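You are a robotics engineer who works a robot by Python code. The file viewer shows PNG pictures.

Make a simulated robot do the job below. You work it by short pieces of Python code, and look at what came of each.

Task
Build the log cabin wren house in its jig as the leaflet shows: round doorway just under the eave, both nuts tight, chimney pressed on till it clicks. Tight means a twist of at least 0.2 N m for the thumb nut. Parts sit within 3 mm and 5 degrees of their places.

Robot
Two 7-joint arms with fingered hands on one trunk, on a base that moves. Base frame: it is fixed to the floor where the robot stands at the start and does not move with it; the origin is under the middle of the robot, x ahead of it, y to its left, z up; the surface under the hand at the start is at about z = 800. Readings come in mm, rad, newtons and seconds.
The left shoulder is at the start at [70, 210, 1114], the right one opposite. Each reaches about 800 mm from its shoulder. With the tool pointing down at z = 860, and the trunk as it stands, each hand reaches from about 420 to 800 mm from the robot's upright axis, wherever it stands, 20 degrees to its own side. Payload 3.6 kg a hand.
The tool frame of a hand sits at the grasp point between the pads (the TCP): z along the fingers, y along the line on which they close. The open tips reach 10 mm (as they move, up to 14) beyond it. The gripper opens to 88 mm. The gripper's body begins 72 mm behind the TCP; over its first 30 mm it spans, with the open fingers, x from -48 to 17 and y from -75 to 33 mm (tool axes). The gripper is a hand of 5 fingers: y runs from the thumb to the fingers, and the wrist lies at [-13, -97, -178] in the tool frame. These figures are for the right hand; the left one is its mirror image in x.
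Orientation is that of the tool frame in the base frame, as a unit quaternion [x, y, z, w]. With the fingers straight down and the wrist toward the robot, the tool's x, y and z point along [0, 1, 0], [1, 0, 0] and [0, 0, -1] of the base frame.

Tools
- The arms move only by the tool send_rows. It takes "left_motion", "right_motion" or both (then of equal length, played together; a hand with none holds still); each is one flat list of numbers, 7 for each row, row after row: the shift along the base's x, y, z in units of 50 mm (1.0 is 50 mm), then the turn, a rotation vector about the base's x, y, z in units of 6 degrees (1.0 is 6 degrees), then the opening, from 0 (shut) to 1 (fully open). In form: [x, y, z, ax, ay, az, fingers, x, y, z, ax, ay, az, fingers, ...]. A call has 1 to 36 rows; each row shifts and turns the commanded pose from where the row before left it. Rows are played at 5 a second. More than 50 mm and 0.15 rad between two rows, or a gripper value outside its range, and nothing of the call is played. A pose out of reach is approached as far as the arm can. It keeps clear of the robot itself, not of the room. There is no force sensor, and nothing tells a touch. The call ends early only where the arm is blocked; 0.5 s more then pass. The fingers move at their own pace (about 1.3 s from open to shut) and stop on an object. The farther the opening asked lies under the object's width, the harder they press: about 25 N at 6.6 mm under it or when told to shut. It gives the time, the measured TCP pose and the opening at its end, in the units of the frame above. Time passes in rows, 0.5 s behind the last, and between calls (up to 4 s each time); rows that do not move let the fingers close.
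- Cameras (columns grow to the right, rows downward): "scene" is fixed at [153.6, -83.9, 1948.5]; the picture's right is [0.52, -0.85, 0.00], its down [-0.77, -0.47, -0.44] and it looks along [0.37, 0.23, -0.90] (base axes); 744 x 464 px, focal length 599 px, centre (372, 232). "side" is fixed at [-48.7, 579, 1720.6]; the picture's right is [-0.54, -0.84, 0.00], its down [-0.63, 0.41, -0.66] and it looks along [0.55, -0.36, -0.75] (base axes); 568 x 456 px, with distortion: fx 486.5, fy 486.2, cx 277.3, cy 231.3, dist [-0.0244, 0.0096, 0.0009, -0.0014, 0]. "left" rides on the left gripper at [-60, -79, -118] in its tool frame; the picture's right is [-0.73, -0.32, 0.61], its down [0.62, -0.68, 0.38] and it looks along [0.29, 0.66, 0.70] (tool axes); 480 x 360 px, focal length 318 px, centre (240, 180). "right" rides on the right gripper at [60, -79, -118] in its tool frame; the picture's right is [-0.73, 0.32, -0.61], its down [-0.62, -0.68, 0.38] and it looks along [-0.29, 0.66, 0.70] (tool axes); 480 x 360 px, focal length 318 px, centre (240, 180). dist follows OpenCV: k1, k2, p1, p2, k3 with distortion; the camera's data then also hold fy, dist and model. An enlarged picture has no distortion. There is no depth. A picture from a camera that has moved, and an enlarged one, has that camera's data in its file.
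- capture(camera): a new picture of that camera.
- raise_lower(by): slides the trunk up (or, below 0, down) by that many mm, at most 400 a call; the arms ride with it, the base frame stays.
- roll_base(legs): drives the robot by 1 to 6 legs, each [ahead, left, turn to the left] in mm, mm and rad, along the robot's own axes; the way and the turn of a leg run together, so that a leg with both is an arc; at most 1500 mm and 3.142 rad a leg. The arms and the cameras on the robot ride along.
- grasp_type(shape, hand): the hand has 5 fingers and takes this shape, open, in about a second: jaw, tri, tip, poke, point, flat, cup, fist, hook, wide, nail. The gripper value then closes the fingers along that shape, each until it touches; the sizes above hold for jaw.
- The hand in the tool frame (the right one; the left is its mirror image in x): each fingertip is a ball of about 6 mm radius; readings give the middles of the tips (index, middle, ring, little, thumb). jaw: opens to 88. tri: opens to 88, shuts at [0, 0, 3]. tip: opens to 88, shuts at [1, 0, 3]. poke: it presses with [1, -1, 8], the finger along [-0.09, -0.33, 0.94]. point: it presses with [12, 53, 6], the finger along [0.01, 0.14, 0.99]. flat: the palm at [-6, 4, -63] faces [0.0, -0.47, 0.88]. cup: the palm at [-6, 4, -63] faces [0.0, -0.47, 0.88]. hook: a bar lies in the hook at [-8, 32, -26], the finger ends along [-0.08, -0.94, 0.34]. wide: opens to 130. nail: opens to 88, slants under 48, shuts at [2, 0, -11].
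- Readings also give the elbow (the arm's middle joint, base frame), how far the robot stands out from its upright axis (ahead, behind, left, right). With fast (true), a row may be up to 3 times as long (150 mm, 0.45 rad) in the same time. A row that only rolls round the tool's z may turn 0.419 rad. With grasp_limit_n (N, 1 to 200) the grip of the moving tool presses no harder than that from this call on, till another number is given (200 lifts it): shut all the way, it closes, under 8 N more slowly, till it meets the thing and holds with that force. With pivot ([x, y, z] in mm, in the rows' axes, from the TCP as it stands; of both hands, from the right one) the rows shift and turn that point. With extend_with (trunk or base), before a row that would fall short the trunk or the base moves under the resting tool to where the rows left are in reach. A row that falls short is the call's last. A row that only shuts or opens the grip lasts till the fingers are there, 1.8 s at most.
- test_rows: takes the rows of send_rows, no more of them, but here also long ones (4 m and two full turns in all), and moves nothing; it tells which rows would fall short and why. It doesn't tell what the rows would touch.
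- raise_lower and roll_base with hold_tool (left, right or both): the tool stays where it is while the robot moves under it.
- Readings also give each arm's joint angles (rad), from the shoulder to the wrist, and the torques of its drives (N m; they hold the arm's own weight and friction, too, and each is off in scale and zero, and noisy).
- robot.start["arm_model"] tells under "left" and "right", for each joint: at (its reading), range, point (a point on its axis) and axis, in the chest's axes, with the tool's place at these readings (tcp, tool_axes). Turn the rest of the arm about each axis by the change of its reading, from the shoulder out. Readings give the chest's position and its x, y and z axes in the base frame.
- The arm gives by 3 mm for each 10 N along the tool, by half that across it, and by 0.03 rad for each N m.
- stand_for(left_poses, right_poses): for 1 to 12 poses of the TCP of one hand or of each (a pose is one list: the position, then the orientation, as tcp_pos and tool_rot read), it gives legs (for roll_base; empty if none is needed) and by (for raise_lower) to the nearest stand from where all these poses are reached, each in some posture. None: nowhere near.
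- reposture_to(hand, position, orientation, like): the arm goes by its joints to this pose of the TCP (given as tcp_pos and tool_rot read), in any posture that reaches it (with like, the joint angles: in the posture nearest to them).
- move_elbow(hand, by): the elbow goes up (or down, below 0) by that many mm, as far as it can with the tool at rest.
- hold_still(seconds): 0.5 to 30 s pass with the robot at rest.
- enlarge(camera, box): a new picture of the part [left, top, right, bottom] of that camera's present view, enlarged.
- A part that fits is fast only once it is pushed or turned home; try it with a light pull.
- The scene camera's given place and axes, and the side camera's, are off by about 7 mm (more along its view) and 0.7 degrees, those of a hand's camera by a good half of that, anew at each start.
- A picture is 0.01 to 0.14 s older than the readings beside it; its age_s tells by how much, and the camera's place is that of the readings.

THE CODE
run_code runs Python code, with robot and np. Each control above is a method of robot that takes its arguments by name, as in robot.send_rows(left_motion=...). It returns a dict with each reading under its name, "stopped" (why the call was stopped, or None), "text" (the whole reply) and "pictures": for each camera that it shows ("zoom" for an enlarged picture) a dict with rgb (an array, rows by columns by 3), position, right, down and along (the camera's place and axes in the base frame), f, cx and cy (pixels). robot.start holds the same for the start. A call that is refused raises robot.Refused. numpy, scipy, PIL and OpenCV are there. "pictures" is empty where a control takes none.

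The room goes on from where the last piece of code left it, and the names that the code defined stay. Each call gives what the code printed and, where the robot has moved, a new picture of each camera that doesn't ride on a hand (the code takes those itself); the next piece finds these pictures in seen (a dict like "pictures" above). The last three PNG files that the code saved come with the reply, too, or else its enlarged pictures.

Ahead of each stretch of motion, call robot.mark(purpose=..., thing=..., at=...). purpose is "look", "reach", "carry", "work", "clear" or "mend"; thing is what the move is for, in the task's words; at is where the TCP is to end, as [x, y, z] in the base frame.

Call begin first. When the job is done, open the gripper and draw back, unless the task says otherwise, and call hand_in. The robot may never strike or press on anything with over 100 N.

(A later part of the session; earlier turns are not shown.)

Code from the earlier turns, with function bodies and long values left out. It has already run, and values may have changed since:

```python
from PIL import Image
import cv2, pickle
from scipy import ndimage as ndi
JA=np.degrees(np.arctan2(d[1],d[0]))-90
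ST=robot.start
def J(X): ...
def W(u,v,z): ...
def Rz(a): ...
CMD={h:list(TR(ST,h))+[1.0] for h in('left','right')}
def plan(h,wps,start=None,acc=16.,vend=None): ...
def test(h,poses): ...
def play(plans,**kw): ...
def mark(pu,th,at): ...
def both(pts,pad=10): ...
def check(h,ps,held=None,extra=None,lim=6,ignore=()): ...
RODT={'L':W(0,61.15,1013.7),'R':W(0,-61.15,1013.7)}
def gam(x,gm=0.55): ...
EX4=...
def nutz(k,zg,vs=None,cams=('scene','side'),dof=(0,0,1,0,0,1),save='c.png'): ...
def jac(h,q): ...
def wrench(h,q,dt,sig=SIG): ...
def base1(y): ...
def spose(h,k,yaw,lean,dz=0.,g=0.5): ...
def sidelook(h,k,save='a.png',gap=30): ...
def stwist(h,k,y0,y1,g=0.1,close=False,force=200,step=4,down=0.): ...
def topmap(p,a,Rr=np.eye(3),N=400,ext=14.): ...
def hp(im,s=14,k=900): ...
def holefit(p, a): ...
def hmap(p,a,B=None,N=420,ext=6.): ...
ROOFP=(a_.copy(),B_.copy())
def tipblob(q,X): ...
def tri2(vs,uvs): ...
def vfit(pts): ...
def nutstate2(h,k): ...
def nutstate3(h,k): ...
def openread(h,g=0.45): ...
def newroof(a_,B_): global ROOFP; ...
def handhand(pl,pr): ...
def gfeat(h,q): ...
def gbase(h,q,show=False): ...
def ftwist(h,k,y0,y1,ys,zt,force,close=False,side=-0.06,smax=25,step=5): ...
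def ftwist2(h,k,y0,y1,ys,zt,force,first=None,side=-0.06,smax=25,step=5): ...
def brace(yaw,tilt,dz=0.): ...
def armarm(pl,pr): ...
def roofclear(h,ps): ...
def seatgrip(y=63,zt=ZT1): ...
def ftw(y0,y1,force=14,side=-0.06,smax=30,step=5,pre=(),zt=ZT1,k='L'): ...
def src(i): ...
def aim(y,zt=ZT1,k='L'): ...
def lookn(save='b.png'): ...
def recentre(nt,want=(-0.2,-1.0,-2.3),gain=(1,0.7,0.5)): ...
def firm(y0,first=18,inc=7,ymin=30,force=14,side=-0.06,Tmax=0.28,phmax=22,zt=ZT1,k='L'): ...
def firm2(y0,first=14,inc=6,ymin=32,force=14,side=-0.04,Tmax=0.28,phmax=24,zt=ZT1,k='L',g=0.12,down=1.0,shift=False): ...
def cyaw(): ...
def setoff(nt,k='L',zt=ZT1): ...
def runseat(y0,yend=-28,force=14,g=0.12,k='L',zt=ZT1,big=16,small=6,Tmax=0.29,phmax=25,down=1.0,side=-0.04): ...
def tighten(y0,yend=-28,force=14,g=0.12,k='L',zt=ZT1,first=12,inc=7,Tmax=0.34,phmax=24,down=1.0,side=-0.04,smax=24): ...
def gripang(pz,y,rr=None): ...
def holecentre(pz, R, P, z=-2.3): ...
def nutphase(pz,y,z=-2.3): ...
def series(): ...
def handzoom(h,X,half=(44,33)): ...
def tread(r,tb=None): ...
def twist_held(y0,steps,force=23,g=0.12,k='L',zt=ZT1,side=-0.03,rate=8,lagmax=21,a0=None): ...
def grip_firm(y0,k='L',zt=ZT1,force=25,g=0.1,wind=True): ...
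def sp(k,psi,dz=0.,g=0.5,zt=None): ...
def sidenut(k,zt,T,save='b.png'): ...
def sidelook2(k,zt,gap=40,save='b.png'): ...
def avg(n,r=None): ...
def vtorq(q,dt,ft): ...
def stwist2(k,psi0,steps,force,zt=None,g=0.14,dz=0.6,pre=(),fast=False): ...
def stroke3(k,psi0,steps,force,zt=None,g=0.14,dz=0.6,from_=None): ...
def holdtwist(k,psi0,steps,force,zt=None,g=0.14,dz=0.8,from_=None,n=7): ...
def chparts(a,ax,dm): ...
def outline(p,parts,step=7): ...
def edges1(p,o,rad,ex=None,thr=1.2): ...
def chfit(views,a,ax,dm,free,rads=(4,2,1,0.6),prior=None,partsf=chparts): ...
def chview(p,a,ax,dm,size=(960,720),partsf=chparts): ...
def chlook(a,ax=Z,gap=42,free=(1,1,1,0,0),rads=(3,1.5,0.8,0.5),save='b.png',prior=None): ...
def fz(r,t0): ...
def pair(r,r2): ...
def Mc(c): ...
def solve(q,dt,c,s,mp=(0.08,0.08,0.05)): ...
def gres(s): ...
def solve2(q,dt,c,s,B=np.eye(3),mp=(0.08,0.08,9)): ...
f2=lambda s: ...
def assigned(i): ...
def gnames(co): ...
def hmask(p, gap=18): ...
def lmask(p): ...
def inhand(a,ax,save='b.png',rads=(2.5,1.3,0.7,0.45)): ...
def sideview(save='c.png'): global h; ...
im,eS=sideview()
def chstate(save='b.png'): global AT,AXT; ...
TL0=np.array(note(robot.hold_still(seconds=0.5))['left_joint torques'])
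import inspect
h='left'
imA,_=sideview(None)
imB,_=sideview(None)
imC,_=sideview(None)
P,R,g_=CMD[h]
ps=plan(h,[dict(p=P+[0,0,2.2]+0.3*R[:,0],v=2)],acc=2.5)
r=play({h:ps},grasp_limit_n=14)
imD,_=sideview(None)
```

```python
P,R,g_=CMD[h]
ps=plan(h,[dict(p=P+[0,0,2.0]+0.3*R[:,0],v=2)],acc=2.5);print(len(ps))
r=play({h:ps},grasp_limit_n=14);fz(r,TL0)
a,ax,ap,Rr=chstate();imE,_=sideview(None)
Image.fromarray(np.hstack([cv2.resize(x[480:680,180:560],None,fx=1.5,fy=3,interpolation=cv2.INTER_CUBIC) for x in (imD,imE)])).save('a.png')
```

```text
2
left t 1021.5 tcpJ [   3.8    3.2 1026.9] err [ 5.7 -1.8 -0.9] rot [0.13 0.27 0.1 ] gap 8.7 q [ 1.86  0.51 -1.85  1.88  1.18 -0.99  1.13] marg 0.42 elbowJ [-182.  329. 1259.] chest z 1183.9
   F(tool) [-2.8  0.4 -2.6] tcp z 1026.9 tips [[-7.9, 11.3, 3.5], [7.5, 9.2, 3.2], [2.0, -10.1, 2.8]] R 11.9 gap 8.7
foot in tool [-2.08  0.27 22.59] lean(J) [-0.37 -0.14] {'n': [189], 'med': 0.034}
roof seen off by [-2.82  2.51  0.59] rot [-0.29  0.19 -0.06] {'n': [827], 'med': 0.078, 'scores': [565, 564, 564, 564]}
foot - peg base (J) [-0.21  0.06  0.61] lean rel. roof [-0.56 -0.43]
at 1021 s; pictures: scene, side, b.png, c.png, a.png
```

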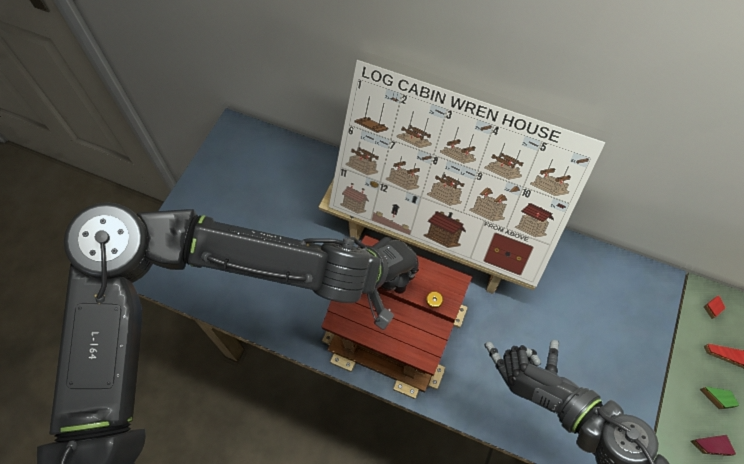

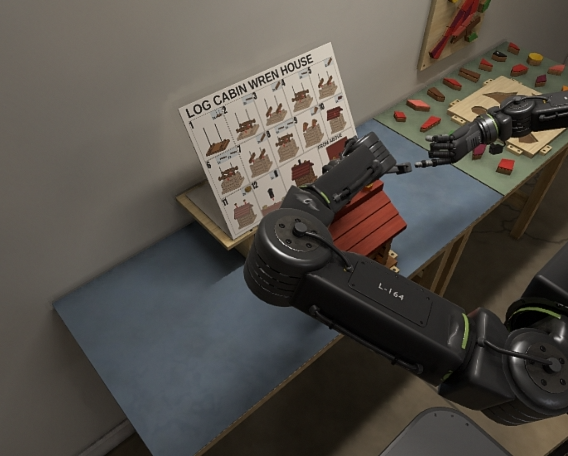

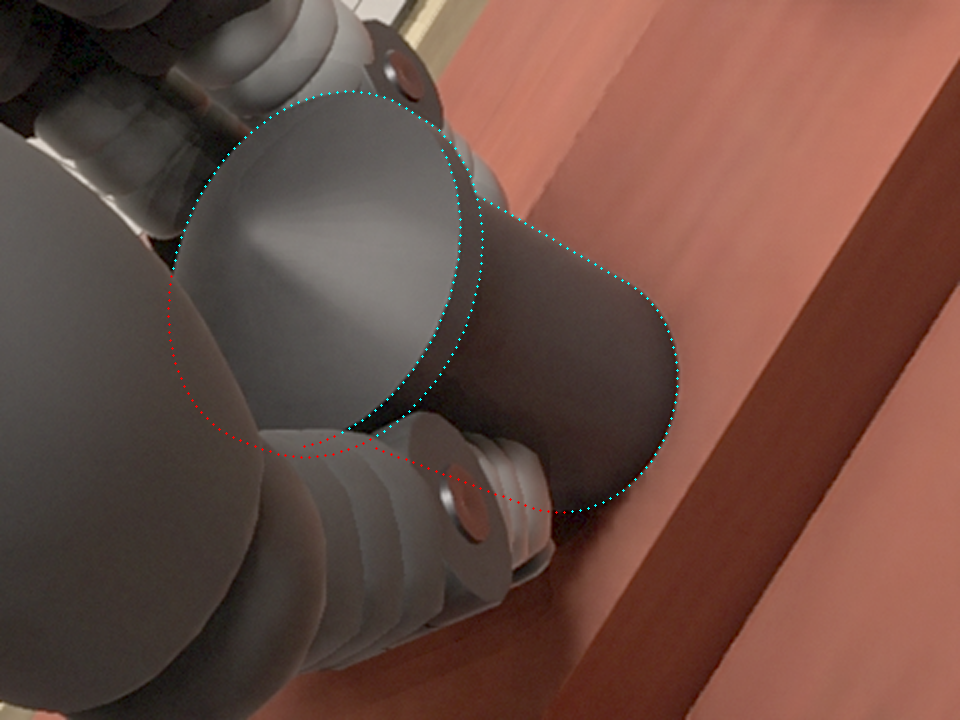

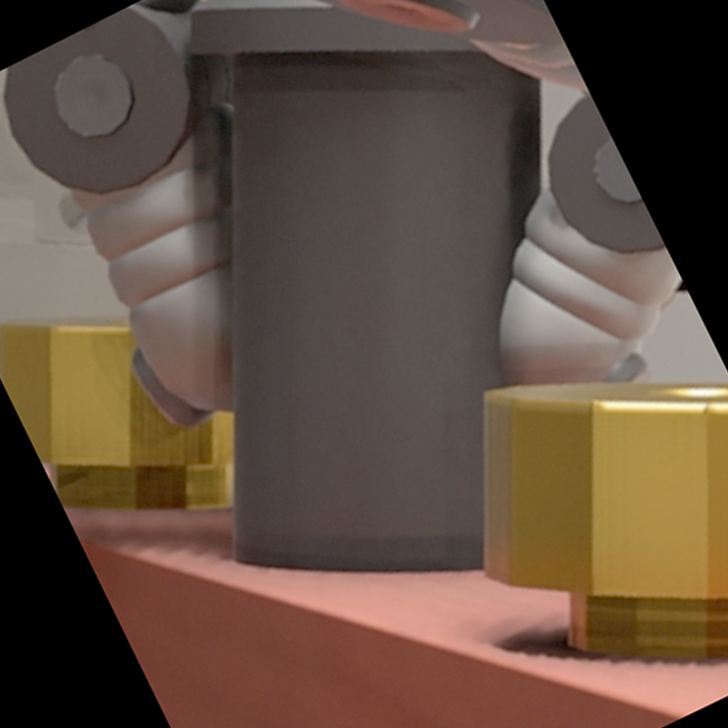

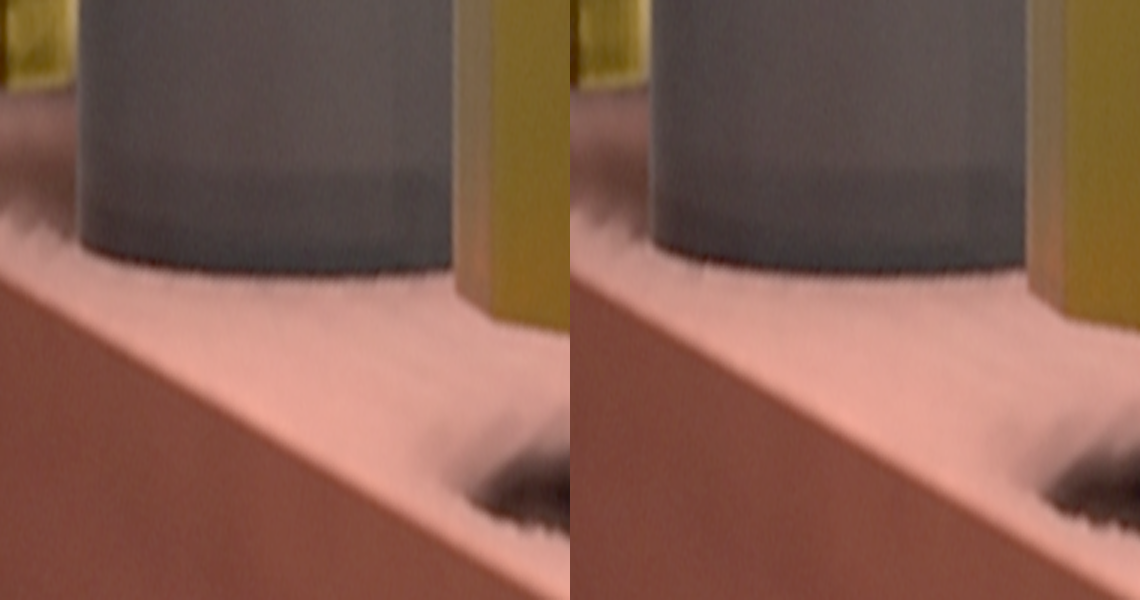

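```python
print(im.shape)
h0=h;h='right';q=handzoom('right',ROOFP[0]+[0,0,15]+Rz(JA)@np.array([0,-3,0]),(28,21));h=h0
Xp=ROOFP[0]+Rz(JA)@np.array([0,-3,0]);d=Xp-q['position'];D=np.linalg.norm(d[:2]);Hc=-d[2];print('cam dist',D,'height over ridge',Hc,'elev',np.degrees(np.arctan2(Hc,D)))
def edge(img,x0,x1,y0,y1):
    g=img[y0:y1,x0:x1,0].astype(float).mean(1);dg=np.gradient(ndi.gaussian_filter1d(g,1.0));k=np.argmax(np.abs(dg));w=np.abs(dg[k-3:k+4]);return y0+(w*np.arange(k-3,k+4)).sum()/w.sum()
def shift(A,B,box):
    x0,y0,x1,y1=box;t=A[y0:y1,x0:x1];s=B[y0-16:y1+16,max(x0-16,0):x1+16];m=cv2.matchTemplate(s,t,cv2.TM_CCOEFF_NORMED);k=np.unravel_index(m.argmax(),m.shape)
    f=lambda a,b,c:0.5*(a-c)/(a-2*b+c)
    return np.array([k[1]+max(x0-16,0)-x0+f(*m[k[0],k[1]-1:k[1]+2]),k[0]-16+f(*m[k[0]-1:k[0]+2,k[1]])]).round(1),round(float(m.max()),3)
yp=edge(im,372,398,550,585);print('peg base y',yp)
for nm,x in zip('ABCDE',(imA,imB,imC,imD,imE)):
    s1=shift(im,x,(520,560,700,680));s2=shift(im,x,(30,455,150,525));sy=0.5*(s1[0][1]+s2[0][1])
    yf=edge(x,372,398,555,600)-sy
    exp=yp+14*(Hc*D/(D-11)-Hc*D/(D-4))/1*1.0
    print(nm,s1,s2,'foot y',round(yf,1),'flush would be',round(exp,1),'gap mm',round((exp-yf)/14,2))
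h='right';z=handzoom('right',Xp+[0,0,3],(20,15));h=h0
Image.fromarray(gam(z['rgb'])).resize((960,720),Image.BICUBIC).save('a.png')
```

```text
(728, 728, 3)
cam dist 359.4911235138773 height over ridge 32.704785757447894 elev 5.19818701637575
peg base y 572.0242265105273
A (array([ 9.6, -3.4]), 0.99) (array([-0.9, -2.7]), 0.952) foot y 579.9 flush would be 581.3 gap mm 0.1
B (array([10.6,  3.5]), 0.988) (array([-2. ,  3.9]), 0.935) foot y 579.4 flush would be 581.3 gap mm 0.14
C (array([5.8, 1.7]), 0.992) (array([-3.1,  2.1]), 0.966) foot y 579.5 flush would be 581.3 gap mm 0.13
D (array([10.4, -7.3]), 0.991) (array([ 3.9, -6.5]), 0.975) foot y 579.8 flush would be 581.3 gap mm 0.11
E (array([12.4, -7.9]), 0.992) (array([ 5.6, -6.5]), 0.976) foot y 579.5 flush would be 581.3 gap mm 0.13
at 1021 s; pictures: a.png
```

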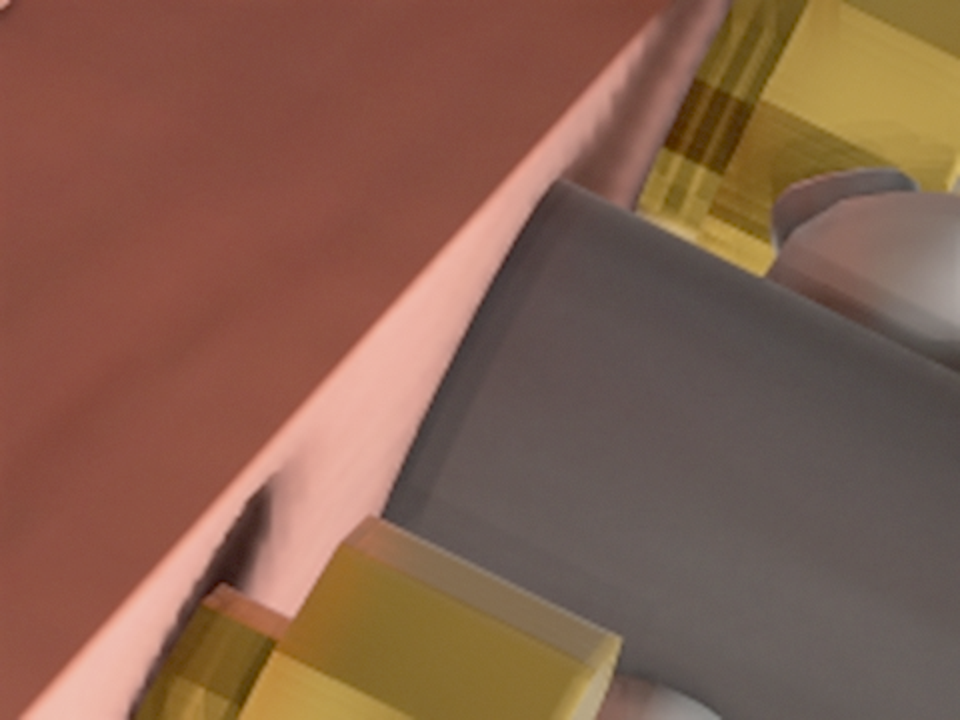

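```python
P,R,g_=CMD['left'];print(J(P))
p1=[(P,R,0.5)]
p2=plan('left',[dict(p=P+[0,0,52],g=0.62,v=26,b=18),dict(p=W(15,130,1092),g=0.9,b=50),dict(p=W(25,270,1070),g=1.0)],start=(P,R,0.5))
print(len(p2),[J(x[0]).round(0).tolist() for x in p2])
print(check('left',p1+p2,extra=EX4))
print(test('left',p1+p2))
```

```text
[  -1.87     5.03  1027.776]
11 [[-2.0, 5.0, 1035.0], [-2.0, 5.0, 1055.0], [-1.0, 11.0, 1077.0], [3.0, 42.0, 1083.0], [9.0, 83.0, 1087.0], [14.0, 125.0, 1089.0], [18.0, 167.0, 1086.0], [21.0, 209.0, 1080.0], [23.0, 243.0, 1074.0], [25.0, 263.0, 1071.0], [25.0, 270.0, 1070.0]]
12 rows; every row is in reach ; near {'ridge': (18, 'thumb'), 'roof1': (37, 'thumb'), 'peg': (15, 'fing')} margin 0.45
True
every row is in reach
at 1021 s; pictures: scene, side
```

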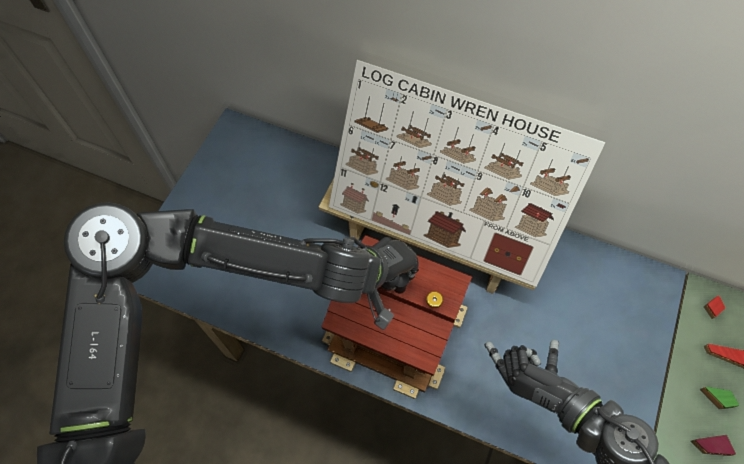

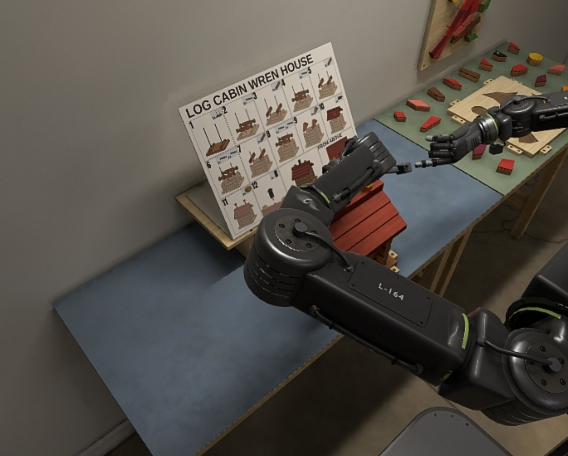

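```python
mark('clear','chimney',p2[-1][0]);r=play({'left':p1+p2},grasp_limit_n=14);print(r['stopped'],r['left_finger_gap'],r['right_finger_gap'])
im2,_=sideview('c.png')
```

```text
left t 1026.3 tcpJ [  29.   267.2 1070.7] err [ 4.  -2.8  0.7] rot [0.13 0.27 0.1 ] gap 87.8 q [ 1.91  1.15 -1.8   1.79  1.58 -0.97  0.24] marg 0.44 elbowJ [-309.  472. 1230.] chest z 1184.4
None 87.8 88.0
at 1026 s; pictures: scene, side, c.png
```

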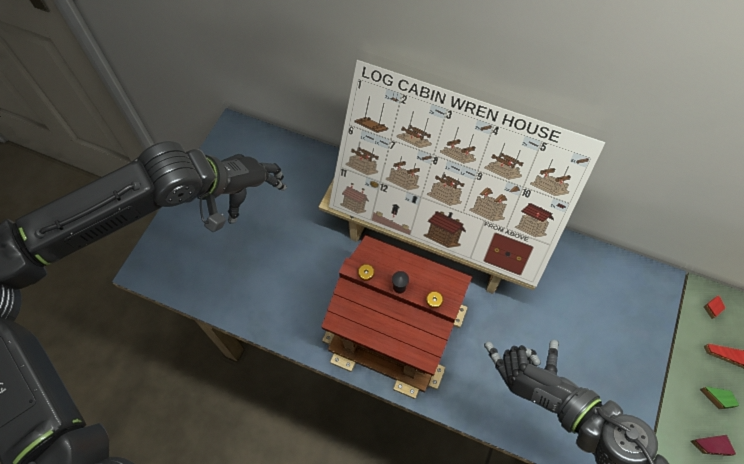

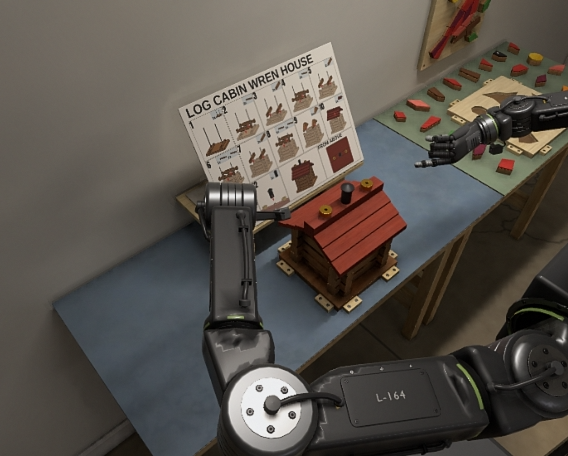

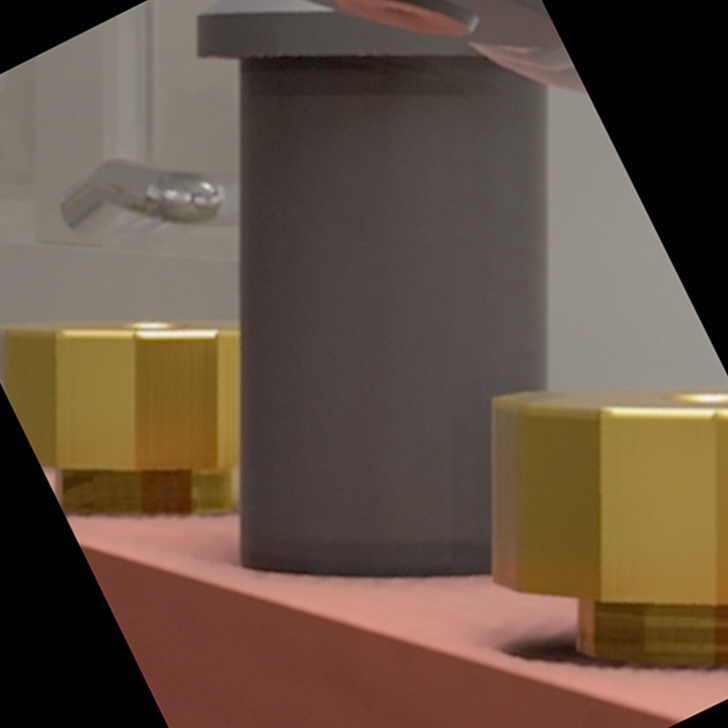

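```python
pts=np.array([W(u,v,z) for u in (-110,110) for v in (-130,130) for z in (800,1050)])
ps_=both(pts,4)
for p,n in zip(ps_,'ab'):
    a_=gam(p['rgb']);s=900/max(a_.shape[:2]);Image.fromarray(a_).resize((int(a_.shape[1]*s),int(a_.shape[0]*s)),Image.BICUBIC).save(n+'.png')
z=robot.enlarge(camera='scene',box=[325,55,610,295])['pictures']['zoom']['rgb'];s=1100/z.shape[1]
Image.fromarray(z).resize((1100,int(z.shape[0]*s)),Image.BICUBIC).save('c.png')
s1=shift(im,im2,(520,560,700,680));s2=shift(im,im2,(30,455,150,525));print(s1,s2,'foot y',edge(im2,372,398,555,600)-0.5*(s1[0][1]+s2[0][1]))
```

```text
Traceback (most recent call last):
  File "code453", line 7, in <module>
    s1=shift(im,im2,(520,560,700,680));s2=shift(im,im2,(30,455,150,525));print(s1,s2,'foot y',edge(im2,372,398,555,600)-0.5*(s1[0][1]+s2[0][1]))
  File "code450", line 9, in shift
    return np.array([k[1]+max(x0-16,0)-x0+f(*m[k[0],k[1]-1:k[1]+2]),k[0]-16+f(*m[k[0]-1:k[0]+2,k[1]])]).round(1),round(float(m.max()),3)
                                          ~^^^^^^^^^^^^^^^^^^^^^^^^
TypeError: shift.<locals>.<lambda>() missing 1 required positional argument: 'c'
at 1026 s; pictures: a.png, b.png, c.png
```

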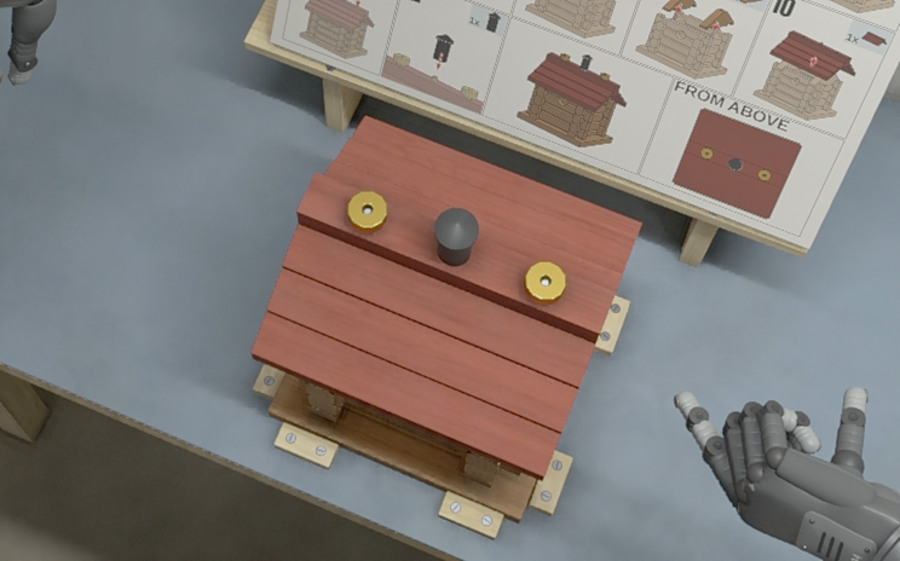

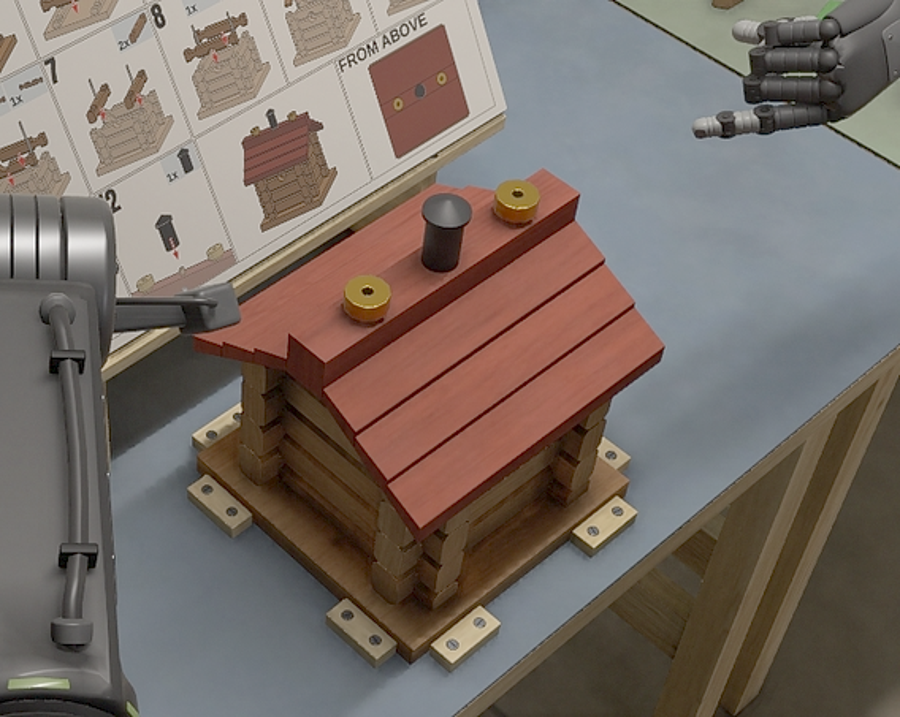

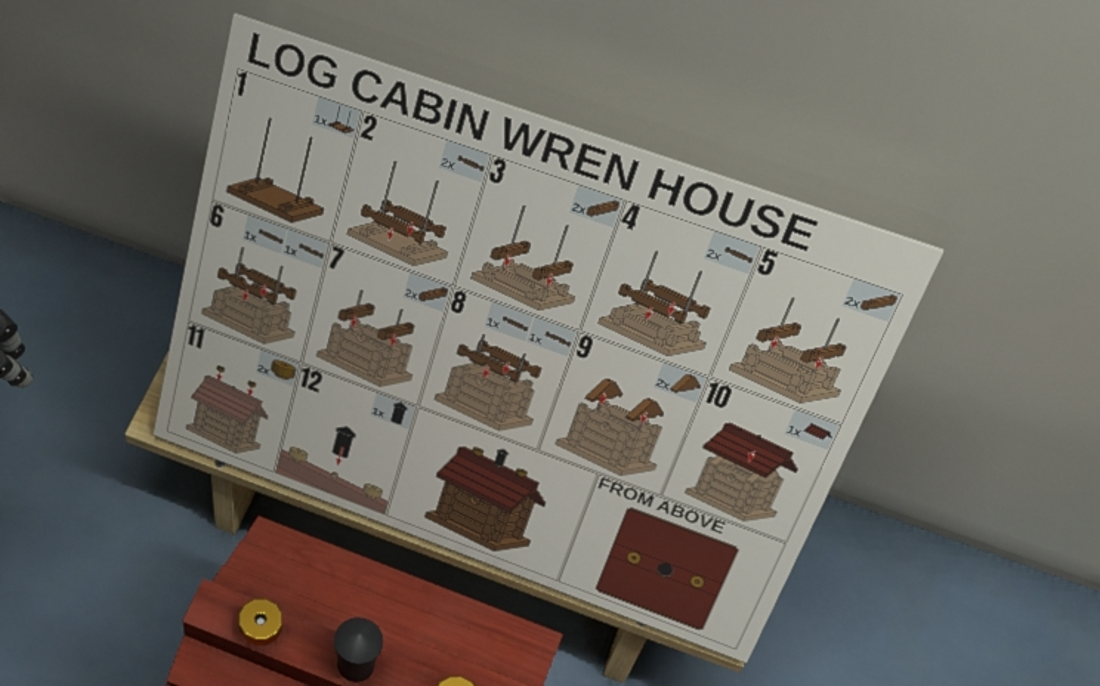

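```python
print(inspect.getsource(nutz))
def shift2(A,B,box,m_=30):
    x0,y0,x1,y1=box;t=A[y0:y1,x0:x1];s=B[y0-m_:y1+m_,max(x0-m_,0):x1+m_];m=cv2.matchTemplate(s,t,cv2.TM_CCOEFF_NORMED);k=np.unravel_index(m.argmax(),m.shape)
    return np.array([k[1]+max(x0-m_,0)-x0,k[0]-m_]),round(float(m.max()),3)
s1=shift2(im,im2,(520,560,690,680));s2=shift2(im,im2,(30,455,150,525));print(s1,s2,'foot y',edge(im2,372,398,555,600)-0.5*(s1[0][1]+s2[0][1]))
# base plate in the jig, at the start and now
S0=ST['pictures'];
for cam,box,n in (('scene',(315,300,475,405),'a'),('side',(268,235,408,320),'b')):
    A=S0[cam]['rgb'][box[1]:box[3],box[0]:box[2]];B=seen[cam]['rgb'][box[1]:box[3],box[0]:box[2]] if cam in seen else robot.capture(camera=cam)['pictures'][cam]['rgb'][box[1]:box[3],box[0]:box[2]]
    Image.fromarray(np.vstack([cv2.resize(gam(x),None,fx=5,fy=5,interpolation=cv2.INTER_CUBIC) for x in (A,B)])).save(n+'.png')
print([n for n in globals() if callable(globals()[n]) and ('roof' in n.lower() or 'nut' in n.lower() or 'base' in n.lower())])
```

```text
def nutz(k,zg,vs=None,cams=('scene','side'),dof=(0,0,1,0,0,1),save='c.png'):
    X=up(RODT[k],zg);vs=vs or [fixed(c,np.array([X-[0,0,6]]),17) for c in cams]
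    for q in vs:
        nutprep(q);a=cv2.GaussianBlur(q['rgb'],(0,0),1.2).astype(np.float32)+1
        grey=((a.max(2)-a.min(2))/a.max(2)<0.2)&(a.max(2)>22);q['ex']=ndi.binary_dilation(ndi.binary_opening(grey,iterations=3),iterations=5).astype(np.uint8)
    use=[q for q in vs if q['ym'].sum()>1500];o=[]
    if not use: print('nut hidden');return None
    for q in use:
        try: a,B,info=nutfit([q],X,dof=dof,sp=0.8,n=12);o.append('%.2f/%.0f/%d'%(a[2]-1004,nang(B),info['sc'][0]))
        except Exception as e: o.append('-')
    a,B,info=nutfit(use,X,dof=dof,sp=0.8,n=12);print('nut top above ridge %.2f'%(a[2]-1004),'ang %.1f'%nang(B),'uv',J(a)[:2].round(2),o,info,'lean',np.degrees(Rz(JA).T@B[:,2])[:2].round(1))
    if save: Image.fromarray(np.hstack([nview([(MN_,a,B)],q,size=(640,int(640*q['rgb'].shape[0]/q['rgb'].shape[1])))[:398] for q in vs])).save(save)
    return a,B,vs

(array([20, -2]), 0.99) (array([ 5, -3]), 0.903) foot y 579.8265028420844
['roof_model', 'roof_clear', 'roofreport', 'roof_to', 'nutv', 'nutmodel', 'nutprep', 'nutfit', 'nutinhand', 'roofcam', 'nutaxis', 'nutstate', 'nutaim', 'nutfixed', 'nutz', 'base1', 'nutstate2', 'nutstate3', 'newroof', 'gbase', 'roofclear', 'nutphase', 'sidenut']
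at 1026 s; pictures: a.png, b.png
```

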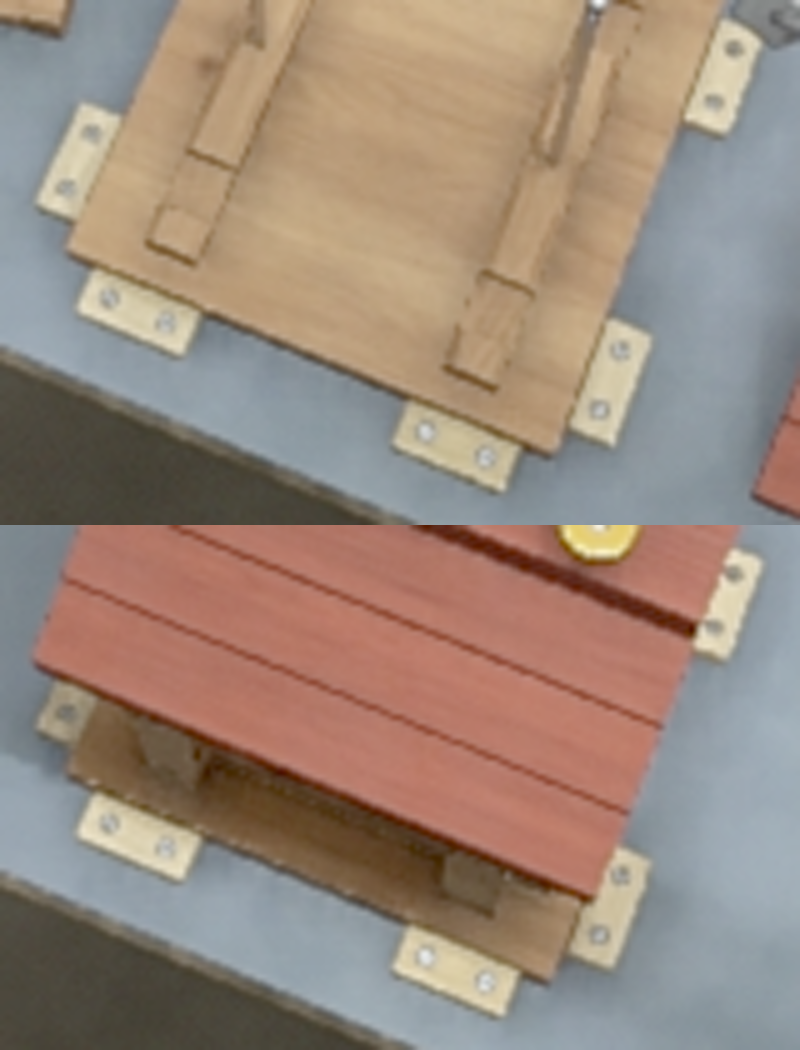

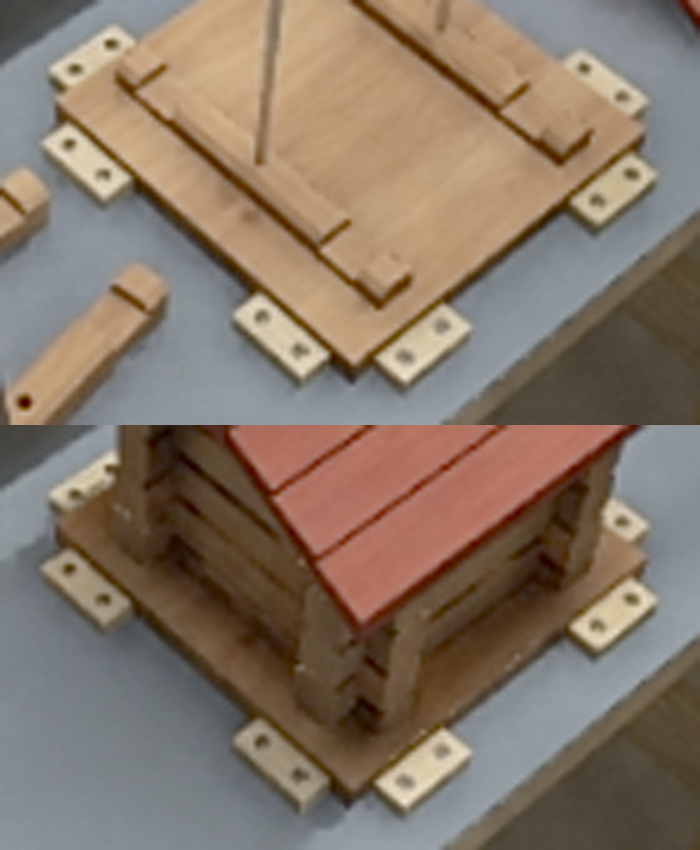

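```python
for k in (list(RODT.keys()) if isinstance(RODT,dict) else range(len(RODT))):
    nutz(k,1018.0,dof=(1,1,1,0,0,1),save=None)
# anything else moved since the start?
out=[]
for cam in ('scene','side'):
    A=ST['pictures'][cam]['rgb'];B=robot.capture(camera=cam)['pictures'][cam]['rgb'];out.append(np.vstack([gam(A),gam(B)]))
Image.fromarray(out[0]).save('a.png');Image.fromarray(out[1]).save('b.png')
```

```text
nut top above ridge 15.27 ang 23.2 uv [ 0.39 60.95] ['-18.14/24/134', '13.08/21/103'] {'n': [154, 133], 'med': 0.095, 'sc': [203, 202, 202, 201]} lean [0. 0.]
nut top above ridge 15.33 ang 23.7 uv [ -0.71 -61.34] ['-20.10/23/114', '13.47/23/107'] {'n': [129, 138], 'med': 0.096, 'sc': [192, 192, 191, 191]} lean [0. 0.]
at 1026 s; pictures: a.png, b.png
```

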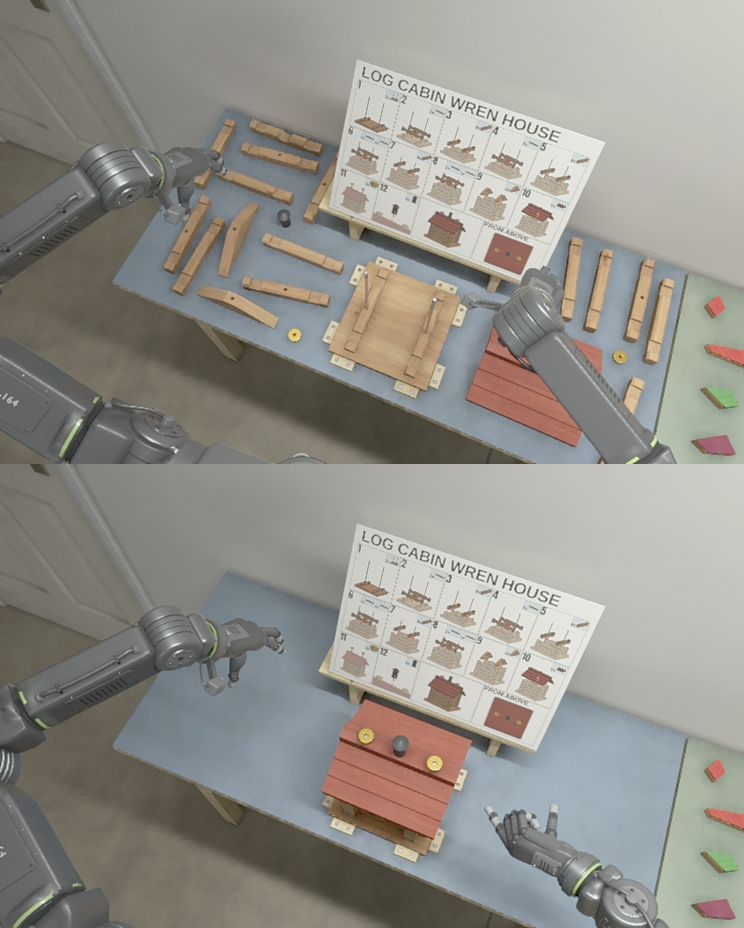

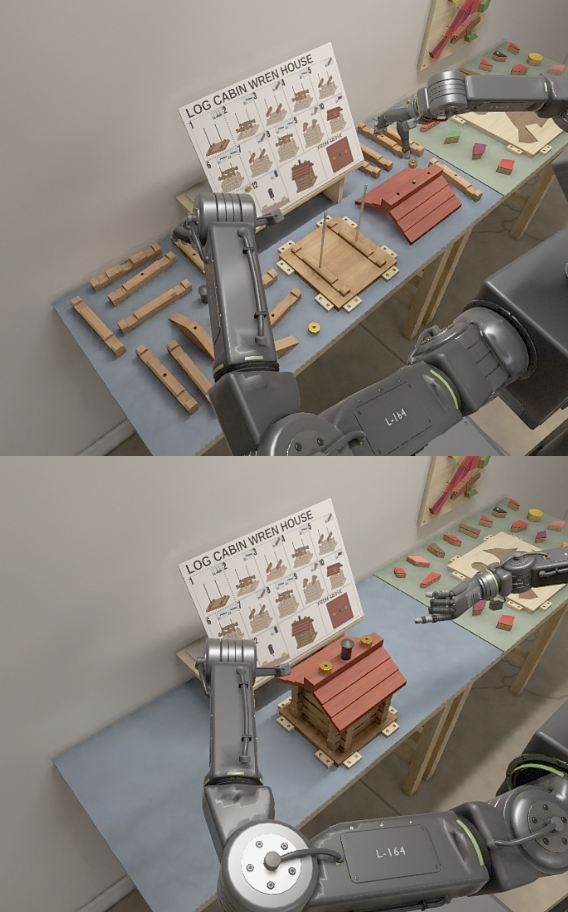

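Request:
hand_in()

```text
Handed in.
```

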